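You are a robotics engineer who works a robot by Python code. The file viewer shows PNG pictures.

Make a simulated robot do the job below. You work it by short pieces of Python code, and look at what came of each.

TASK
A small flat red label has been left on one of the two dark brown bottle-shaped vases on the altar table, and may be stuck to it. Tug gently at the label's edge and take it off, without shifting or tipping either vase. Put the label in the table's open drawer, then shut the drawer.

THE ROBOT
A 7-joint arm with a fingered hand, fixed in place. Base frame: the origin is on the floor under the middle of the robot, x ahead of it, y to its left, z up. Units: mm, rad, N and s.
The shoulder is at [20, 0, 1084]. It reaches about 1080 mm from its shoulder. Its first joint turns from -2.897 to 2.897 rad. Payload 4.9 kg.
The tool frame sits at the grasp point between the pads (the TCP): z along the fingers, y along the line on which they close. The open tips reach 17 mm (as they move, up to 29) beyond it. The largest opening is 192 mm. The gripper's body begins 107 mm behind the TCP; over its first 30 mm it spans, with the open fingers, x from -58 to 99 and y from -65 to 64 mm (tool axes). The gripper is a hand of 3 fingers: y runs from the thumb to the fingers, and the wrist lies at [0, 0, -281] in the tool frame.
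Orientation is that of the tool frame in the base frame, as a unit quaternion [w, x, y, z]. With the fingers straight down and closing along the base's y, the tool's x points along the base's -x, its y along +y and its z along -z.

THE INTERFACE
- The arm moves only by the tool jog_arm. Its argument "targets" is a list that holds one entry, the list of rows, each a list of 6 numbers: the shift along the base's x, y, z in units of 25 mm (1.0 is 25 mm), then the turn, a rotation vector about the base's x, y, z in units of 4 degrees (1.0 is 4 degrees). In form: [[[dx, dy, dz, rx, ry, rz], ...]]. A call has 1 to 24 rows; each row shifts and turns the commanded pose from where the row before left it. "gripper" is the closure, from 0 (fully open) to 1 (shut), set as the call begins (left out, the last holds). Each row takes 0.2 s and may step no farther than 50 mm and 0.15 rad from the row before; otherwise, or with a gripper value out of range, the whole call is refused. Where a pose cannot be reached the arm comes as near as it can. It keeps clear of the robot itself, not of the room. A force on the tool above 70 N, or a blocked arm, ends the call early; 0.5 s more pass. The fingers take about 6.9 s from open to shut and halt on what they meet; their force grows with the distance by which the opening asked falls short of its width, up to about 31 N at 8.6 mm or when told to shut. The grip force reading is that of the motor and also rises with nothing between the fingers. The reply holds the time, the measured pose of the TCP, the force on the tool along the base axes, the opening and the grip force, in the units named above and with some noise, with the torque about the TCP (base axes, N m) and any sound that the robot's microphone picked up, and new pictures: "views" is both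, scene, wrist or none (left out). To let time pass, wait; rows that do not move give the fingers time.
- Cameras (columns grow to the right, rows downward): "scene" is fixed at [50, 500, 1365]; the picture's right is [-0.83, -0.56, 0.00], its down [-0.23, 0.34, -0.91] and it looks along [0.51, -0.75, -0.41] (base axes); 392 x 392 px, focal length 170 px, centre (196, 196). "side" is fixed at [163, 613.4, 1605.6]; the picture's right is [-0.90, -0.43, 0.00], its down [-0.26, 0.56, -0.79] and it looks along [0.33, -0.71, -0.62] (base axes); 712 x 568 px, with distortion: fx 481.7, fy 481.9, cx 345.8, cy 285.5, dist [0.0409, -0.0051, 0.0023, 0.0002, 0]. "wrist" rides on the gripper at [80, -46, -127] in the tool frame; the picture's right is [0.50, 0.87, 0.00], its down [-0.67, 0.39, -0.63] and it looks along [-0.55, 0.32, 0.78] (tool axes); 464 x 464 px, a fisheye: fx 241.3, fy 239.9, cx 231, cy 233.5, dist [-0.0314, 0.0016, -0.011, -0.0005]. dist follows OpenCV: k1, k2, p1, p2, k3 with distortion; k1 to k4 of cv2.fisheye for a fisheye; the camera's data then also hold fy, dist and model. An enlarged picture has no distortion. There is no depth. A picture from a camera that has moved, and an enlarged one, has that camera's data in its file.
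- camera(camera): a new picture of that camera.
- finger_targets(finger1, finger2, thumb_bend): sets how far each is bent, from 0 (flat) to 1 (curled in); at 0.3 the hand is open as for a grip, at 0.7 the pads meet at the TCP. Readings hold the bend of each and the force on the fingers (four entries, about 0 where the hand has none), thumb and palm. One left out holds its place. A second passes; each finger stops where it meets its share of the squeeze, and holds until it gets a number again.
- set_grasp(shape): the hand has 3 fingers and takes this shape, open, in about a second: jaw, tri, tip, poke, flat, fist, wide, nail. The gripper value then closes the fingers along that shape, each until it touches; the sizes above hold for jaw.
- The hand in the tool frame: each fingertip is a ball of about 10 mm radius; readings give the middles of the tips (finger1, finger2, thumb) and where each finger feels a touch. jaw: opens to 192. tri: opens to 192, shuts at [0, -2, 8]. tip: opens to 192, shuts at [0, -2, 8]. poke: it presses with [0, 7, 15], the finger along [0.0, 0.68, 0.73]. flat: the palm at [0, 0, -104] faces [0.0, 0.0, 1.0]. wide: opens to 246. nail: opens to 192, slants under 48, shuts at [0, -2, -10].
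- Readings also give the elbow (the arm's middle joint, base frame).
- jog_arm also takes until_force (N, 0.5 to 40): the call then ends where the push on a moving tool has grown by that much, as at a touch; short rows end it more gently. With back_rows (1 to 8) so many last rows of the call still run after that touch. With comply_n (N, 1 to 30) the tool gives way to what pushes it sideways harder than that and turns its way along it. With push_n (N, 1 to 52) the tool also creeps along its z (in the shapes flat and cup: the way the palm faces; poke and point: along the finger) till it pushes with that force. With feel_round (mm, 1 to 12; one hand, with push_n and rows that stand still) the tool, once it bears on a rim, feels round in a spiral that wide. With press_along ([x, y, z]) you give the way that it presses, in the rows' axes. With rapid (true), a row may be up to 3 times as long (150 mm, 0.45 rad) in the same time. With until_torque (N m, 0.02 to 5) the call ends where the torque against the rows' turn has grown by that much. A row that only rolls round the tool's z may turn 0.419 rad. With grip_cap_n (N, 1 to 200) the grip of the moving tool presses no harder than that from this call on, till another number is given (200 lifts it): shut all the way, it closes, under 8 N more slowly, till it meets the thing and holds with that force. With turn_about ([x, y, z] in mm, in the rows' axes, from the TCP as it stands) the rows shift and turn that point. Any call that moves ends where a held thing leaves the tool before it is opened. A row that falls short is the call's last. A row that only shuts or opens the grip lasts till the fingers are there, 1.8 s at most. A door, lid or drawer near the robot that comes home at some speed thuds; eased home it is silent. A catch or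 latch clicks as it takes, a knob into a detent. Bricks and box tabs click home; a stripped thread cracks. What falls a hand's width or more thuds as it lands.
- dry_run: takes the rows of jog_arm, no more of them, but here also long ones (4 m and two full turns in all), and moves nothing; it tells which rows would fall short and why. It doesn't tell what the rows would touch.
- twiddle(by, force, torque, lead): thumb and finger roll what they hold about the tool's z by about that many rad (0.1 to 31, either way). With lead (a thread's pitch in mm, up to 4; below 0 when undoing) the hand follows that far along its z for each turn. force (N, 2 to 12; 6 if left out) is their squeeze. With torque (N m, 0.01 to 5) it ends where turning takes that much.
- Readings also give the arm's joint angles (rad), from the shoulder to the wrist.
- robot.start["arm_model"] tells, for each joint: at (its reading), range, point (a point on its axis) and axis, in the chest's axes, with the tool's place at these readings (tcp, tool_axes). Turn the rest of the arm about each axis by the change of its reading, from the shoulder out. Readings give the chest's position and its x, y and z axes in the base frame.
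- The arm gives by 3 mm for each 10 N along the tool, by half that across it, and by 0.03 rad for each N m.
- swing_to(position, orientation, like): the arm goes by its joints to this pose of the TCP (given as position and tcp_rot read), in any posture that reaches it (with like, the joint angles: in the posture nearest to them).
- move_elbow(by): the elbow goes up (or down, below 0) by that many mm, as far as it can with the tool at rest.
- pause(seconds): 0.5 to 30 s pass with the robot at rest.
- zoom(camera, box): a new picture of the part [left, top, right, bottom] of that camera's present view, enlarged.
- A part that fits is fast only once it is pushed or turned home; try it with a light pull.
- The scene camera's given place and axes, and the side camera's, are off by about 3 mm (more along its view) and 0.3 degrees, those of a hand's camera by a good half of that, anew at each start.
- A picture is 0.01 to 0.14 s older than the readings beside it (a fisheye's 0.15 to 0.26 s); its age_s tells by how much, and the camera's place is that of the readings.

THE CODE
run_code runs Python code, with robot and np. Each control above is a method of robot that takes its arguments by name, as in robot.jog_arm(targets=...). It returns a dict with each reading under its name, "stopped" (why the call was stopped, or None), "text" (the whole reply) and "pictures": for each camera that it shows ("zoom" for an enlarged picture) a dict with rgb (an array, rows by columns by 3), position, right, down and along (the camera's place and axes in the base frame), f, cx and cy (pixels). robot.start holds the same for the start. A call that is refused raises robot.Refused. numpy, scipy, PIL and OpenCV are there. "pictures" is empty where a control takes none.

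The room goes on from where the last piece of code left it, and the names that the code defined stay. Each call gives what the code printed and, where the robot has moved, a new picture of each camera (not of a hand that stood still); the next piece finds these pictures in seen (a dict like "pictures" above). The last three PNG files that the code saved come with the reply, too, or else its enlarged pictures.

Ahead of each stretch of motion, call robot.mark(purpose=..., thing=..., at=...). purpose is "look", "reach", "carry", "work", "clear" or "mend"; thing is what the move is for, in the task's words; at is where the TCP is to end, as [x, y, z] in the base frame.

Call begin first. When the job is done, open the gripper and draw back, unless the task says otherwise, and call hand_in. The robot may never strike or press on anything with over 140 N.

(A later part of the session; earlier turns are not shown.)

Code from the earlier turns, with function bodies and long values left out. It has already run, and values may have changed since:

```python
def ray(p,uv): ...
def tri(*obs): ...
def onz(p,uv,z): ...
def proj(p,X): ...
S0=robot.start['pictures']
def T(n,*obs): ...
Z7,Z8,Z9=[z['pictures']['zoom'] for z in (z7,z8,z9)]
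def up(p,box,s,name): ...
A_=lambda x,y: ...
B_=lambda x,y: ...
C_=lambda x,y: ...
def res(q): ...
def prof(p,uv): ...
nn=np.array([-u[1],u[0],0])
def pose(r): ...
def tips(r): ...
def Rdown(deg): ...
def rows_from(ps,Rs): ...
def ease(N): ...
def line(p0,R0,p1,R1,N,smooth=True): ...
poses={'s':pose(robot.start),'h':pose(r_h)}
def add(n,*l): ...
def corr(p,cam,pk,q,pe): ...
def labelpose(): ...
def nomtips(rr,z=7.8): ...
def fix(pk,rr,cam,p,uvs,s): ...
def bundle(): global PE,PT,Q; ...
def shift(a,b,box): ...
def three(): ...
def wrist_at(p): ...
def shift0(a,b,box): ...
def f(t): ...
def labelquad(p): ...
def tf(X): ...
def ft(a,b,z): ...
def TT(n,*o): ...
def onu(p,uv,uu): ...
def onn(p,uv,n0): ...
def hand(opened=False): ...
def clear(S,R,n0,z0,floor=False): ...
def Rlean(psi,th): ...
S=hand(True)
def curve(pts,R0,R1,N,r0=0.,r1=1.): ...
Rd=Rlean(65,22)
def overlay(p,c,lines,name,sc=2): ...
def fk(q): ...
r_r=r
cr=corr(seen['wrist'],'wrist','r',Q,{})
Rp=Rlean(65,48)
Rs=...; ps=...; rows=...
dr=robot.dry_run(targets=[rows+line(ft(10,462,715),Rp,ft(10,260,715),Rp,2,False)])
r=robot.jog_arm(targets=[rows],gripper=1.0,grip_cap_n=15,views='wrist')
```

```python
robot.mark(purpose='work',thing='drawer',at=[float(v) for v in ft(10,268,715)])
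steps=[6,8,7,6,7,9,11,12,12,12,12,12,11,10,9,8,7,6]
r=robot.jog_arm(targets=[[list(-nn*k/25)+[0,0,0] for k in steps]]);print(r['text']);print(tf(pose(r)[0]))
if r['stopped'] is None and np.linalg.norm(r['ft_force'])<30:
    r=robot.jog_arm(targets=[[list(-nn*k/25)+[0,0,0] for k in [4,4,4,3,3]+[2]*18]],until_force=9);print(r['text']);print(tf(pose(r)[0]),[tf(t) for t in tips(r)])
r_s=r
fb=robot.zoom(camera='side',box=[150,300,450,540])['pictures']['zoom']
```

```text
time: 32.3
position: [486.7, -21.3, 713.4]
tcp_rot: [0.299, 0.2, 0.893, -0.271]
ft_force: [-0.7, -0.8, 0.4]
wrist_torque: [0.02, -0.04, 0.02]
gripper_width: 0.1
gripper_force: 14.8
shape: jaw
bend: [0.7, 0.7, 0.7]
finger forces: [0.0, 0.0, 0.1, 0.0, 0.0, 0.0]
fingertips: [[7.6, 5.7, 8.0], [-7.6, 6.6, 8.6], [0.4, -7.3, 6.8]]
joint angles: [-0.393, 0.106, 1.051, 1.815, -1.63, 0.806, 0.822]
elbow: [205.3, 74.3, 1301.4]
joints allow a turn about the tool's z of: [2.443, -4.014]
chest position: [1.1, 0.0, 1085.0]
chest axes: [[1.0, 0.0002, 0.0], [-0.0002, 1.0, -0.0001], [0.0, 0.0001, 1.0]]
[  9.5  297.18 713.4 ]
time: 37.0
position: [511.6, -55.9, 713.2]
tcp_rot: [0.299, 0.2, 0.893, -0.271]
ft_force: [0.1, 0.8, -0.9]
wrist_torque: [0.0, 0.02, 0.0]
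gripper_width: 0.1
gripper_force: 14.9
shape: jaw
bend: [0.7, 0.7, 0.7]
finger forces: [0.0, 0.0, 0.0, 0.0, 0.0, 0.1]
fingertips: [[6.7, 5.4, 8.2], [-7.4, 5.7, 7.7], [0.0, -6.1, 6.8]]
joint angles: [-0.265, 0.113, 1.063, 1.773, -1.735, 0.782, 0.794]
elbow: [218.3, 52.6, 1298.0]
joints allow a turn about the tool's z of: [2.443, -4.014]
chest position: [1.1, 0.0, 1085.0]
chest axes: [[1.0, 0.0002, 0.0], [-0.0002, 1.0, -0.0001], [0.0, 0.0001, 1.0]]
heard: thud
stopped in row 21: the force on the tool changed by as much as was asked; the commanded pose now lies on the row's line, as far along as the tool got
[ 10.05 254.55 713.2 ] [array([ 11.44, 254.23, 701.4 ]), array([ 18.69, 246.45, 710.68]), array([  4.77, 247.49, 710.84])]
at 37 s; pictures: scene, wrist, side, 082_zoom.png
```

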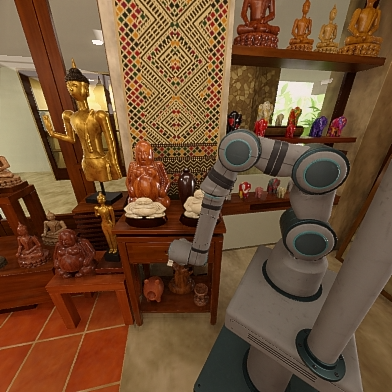

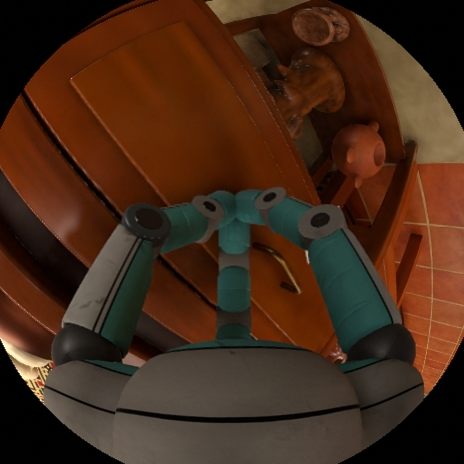

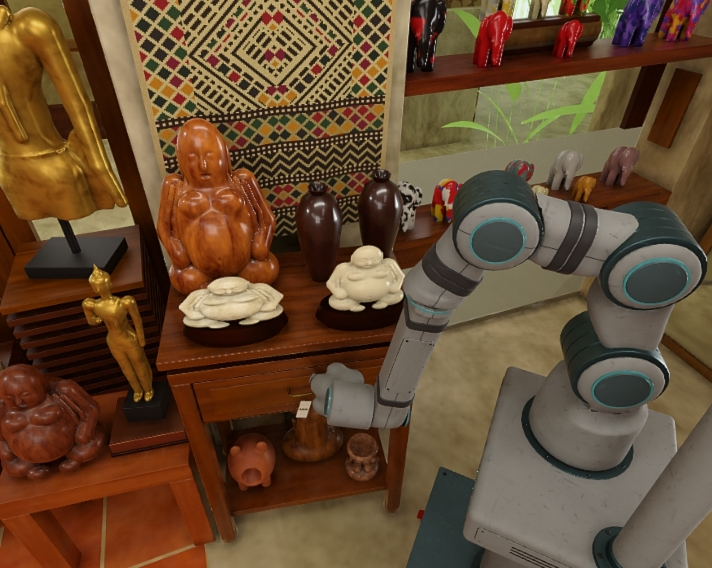

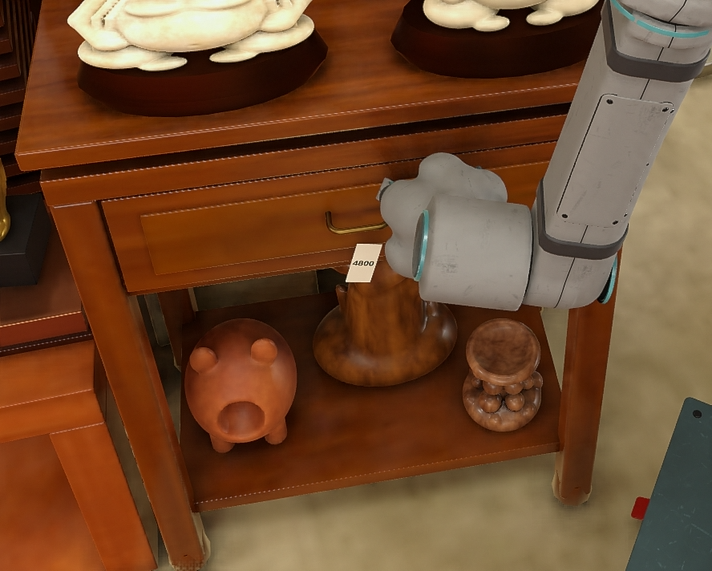

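```python
p0=pose(r_s)[0];p1=ft(0,410,790)
robot.mark(purpose='clear',thing='drawer',at=[float(v) for v in p1])
w=np.array([4,8,11,13,14,14,14,13,12,11,10,8,6,4,2,1.]);w/=w.sum()
r=robot.jog_arm(targets=[[list((p1-p0)*k/25)+[0,0,0] for k in w]],gripper=0.0);print(r['text'])
e7=robot.zoom(camera='side',box=[140,100,440,360])['pictures']['zoom'];e4=robot.zoom(camera='side',box=[150,300,450,540])['pictures']['zoom'];e6=robot.zoom(camera='scene',box=[100,200,235,335])['pictures']['zoom']
for nme,b in dict(vase1=(365,215,470,340),vase2=(505,150,600,300),buddha=(70,40,320,380),ivory1=(440,320,600,470),ivory2=(110,390,340,500)).items():
    try: print(nme,shift0(Z7,e7,b))
    except Exception as ex: print(nme,'hidden')
```

```text
time: 40.3
position: [414.7, 65.3, 789.7]
tcp_rot: [0.298, 0.2, 0.893, -0.271]
ft_force: [0.4, -1.3, -0.1]
wrist_torque: [-0.02, 0.01, 0.0]
gripper_width: 191.6
gripper_force: 0.1
shape: jaw
bend: [0.3, 0.3, 0.28]
finger forces: [0.0, 0.0, 0.0, 0.0, 0.0, 0.2]
fingertips: [[91.3, 53.1, 8.7], [-92.3, 52.8, 6.8], [-0.9, -106.7, 9.1]]
joint angles: [-0.777, -0.063, 0.888, 2.046, -1.182, 0.906, 0.71]
elbow: [127.8, 105.7, 1358.5]
joints allow a turn about the tool's z of: [2.443, -3.84]
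chest position: [1.1, 0.1, 1085.0]
chest axes: [[1.0, 0.0002, 0.0], [-0.0002, 1.0, -0.0001], [0.0, 0.0001, 1.0]]
vase1 [ 0.09 -0.03]
vase2 [ 0.   -0.06]
buddha [0.02 0.  ]
ivory1 [ 0.02 -0.1 ]
ivory2 [-0.   -0.01]
at 40 s; pictures: scene, wrist, side, 085_zoom.png, 086_zoom.png, 087_zoom.png
```

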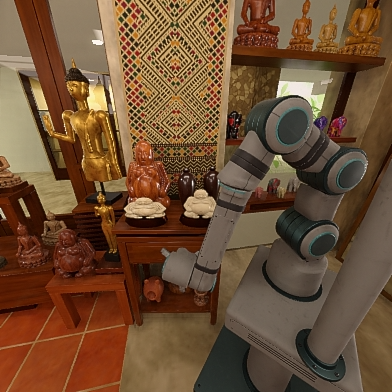

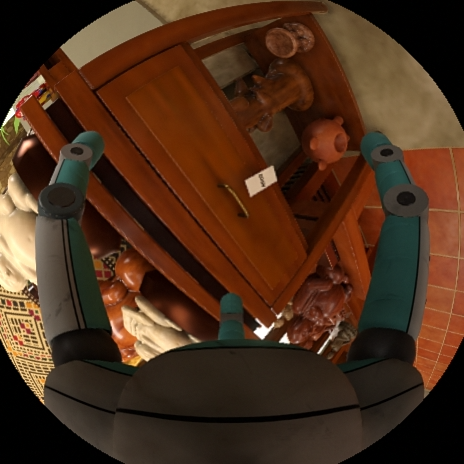

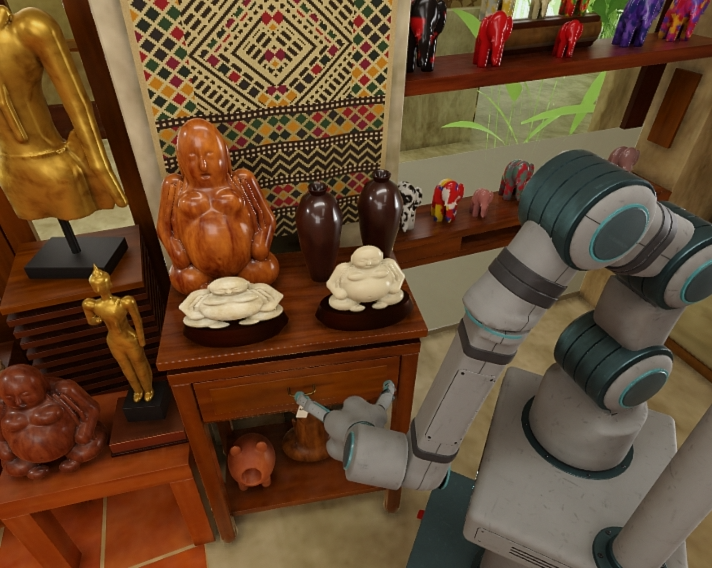

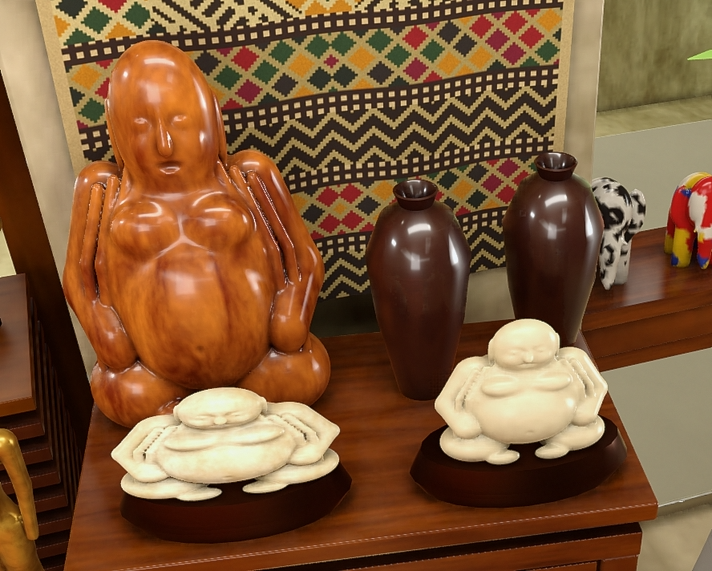

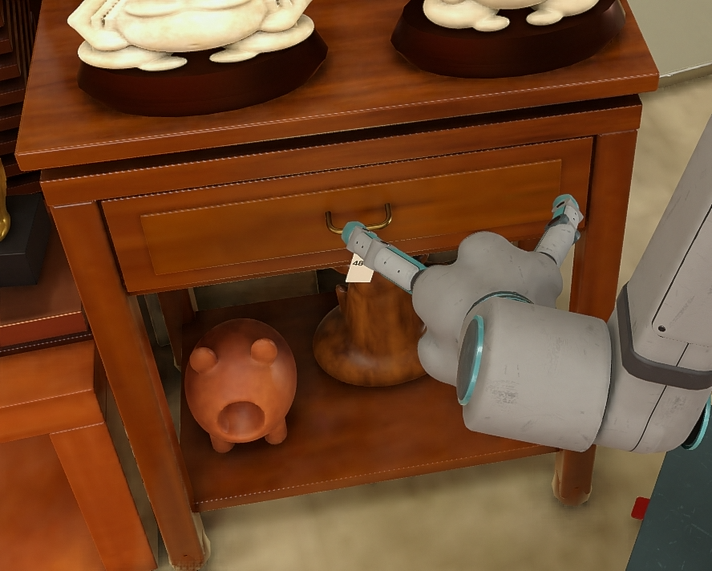

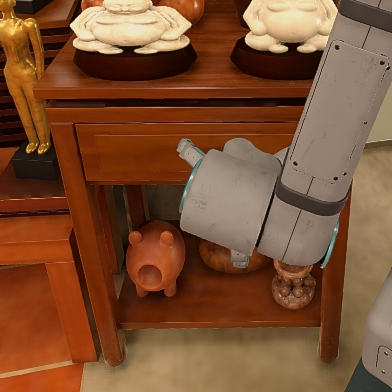

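Request:
hand_in()

```text
Handed in.
```

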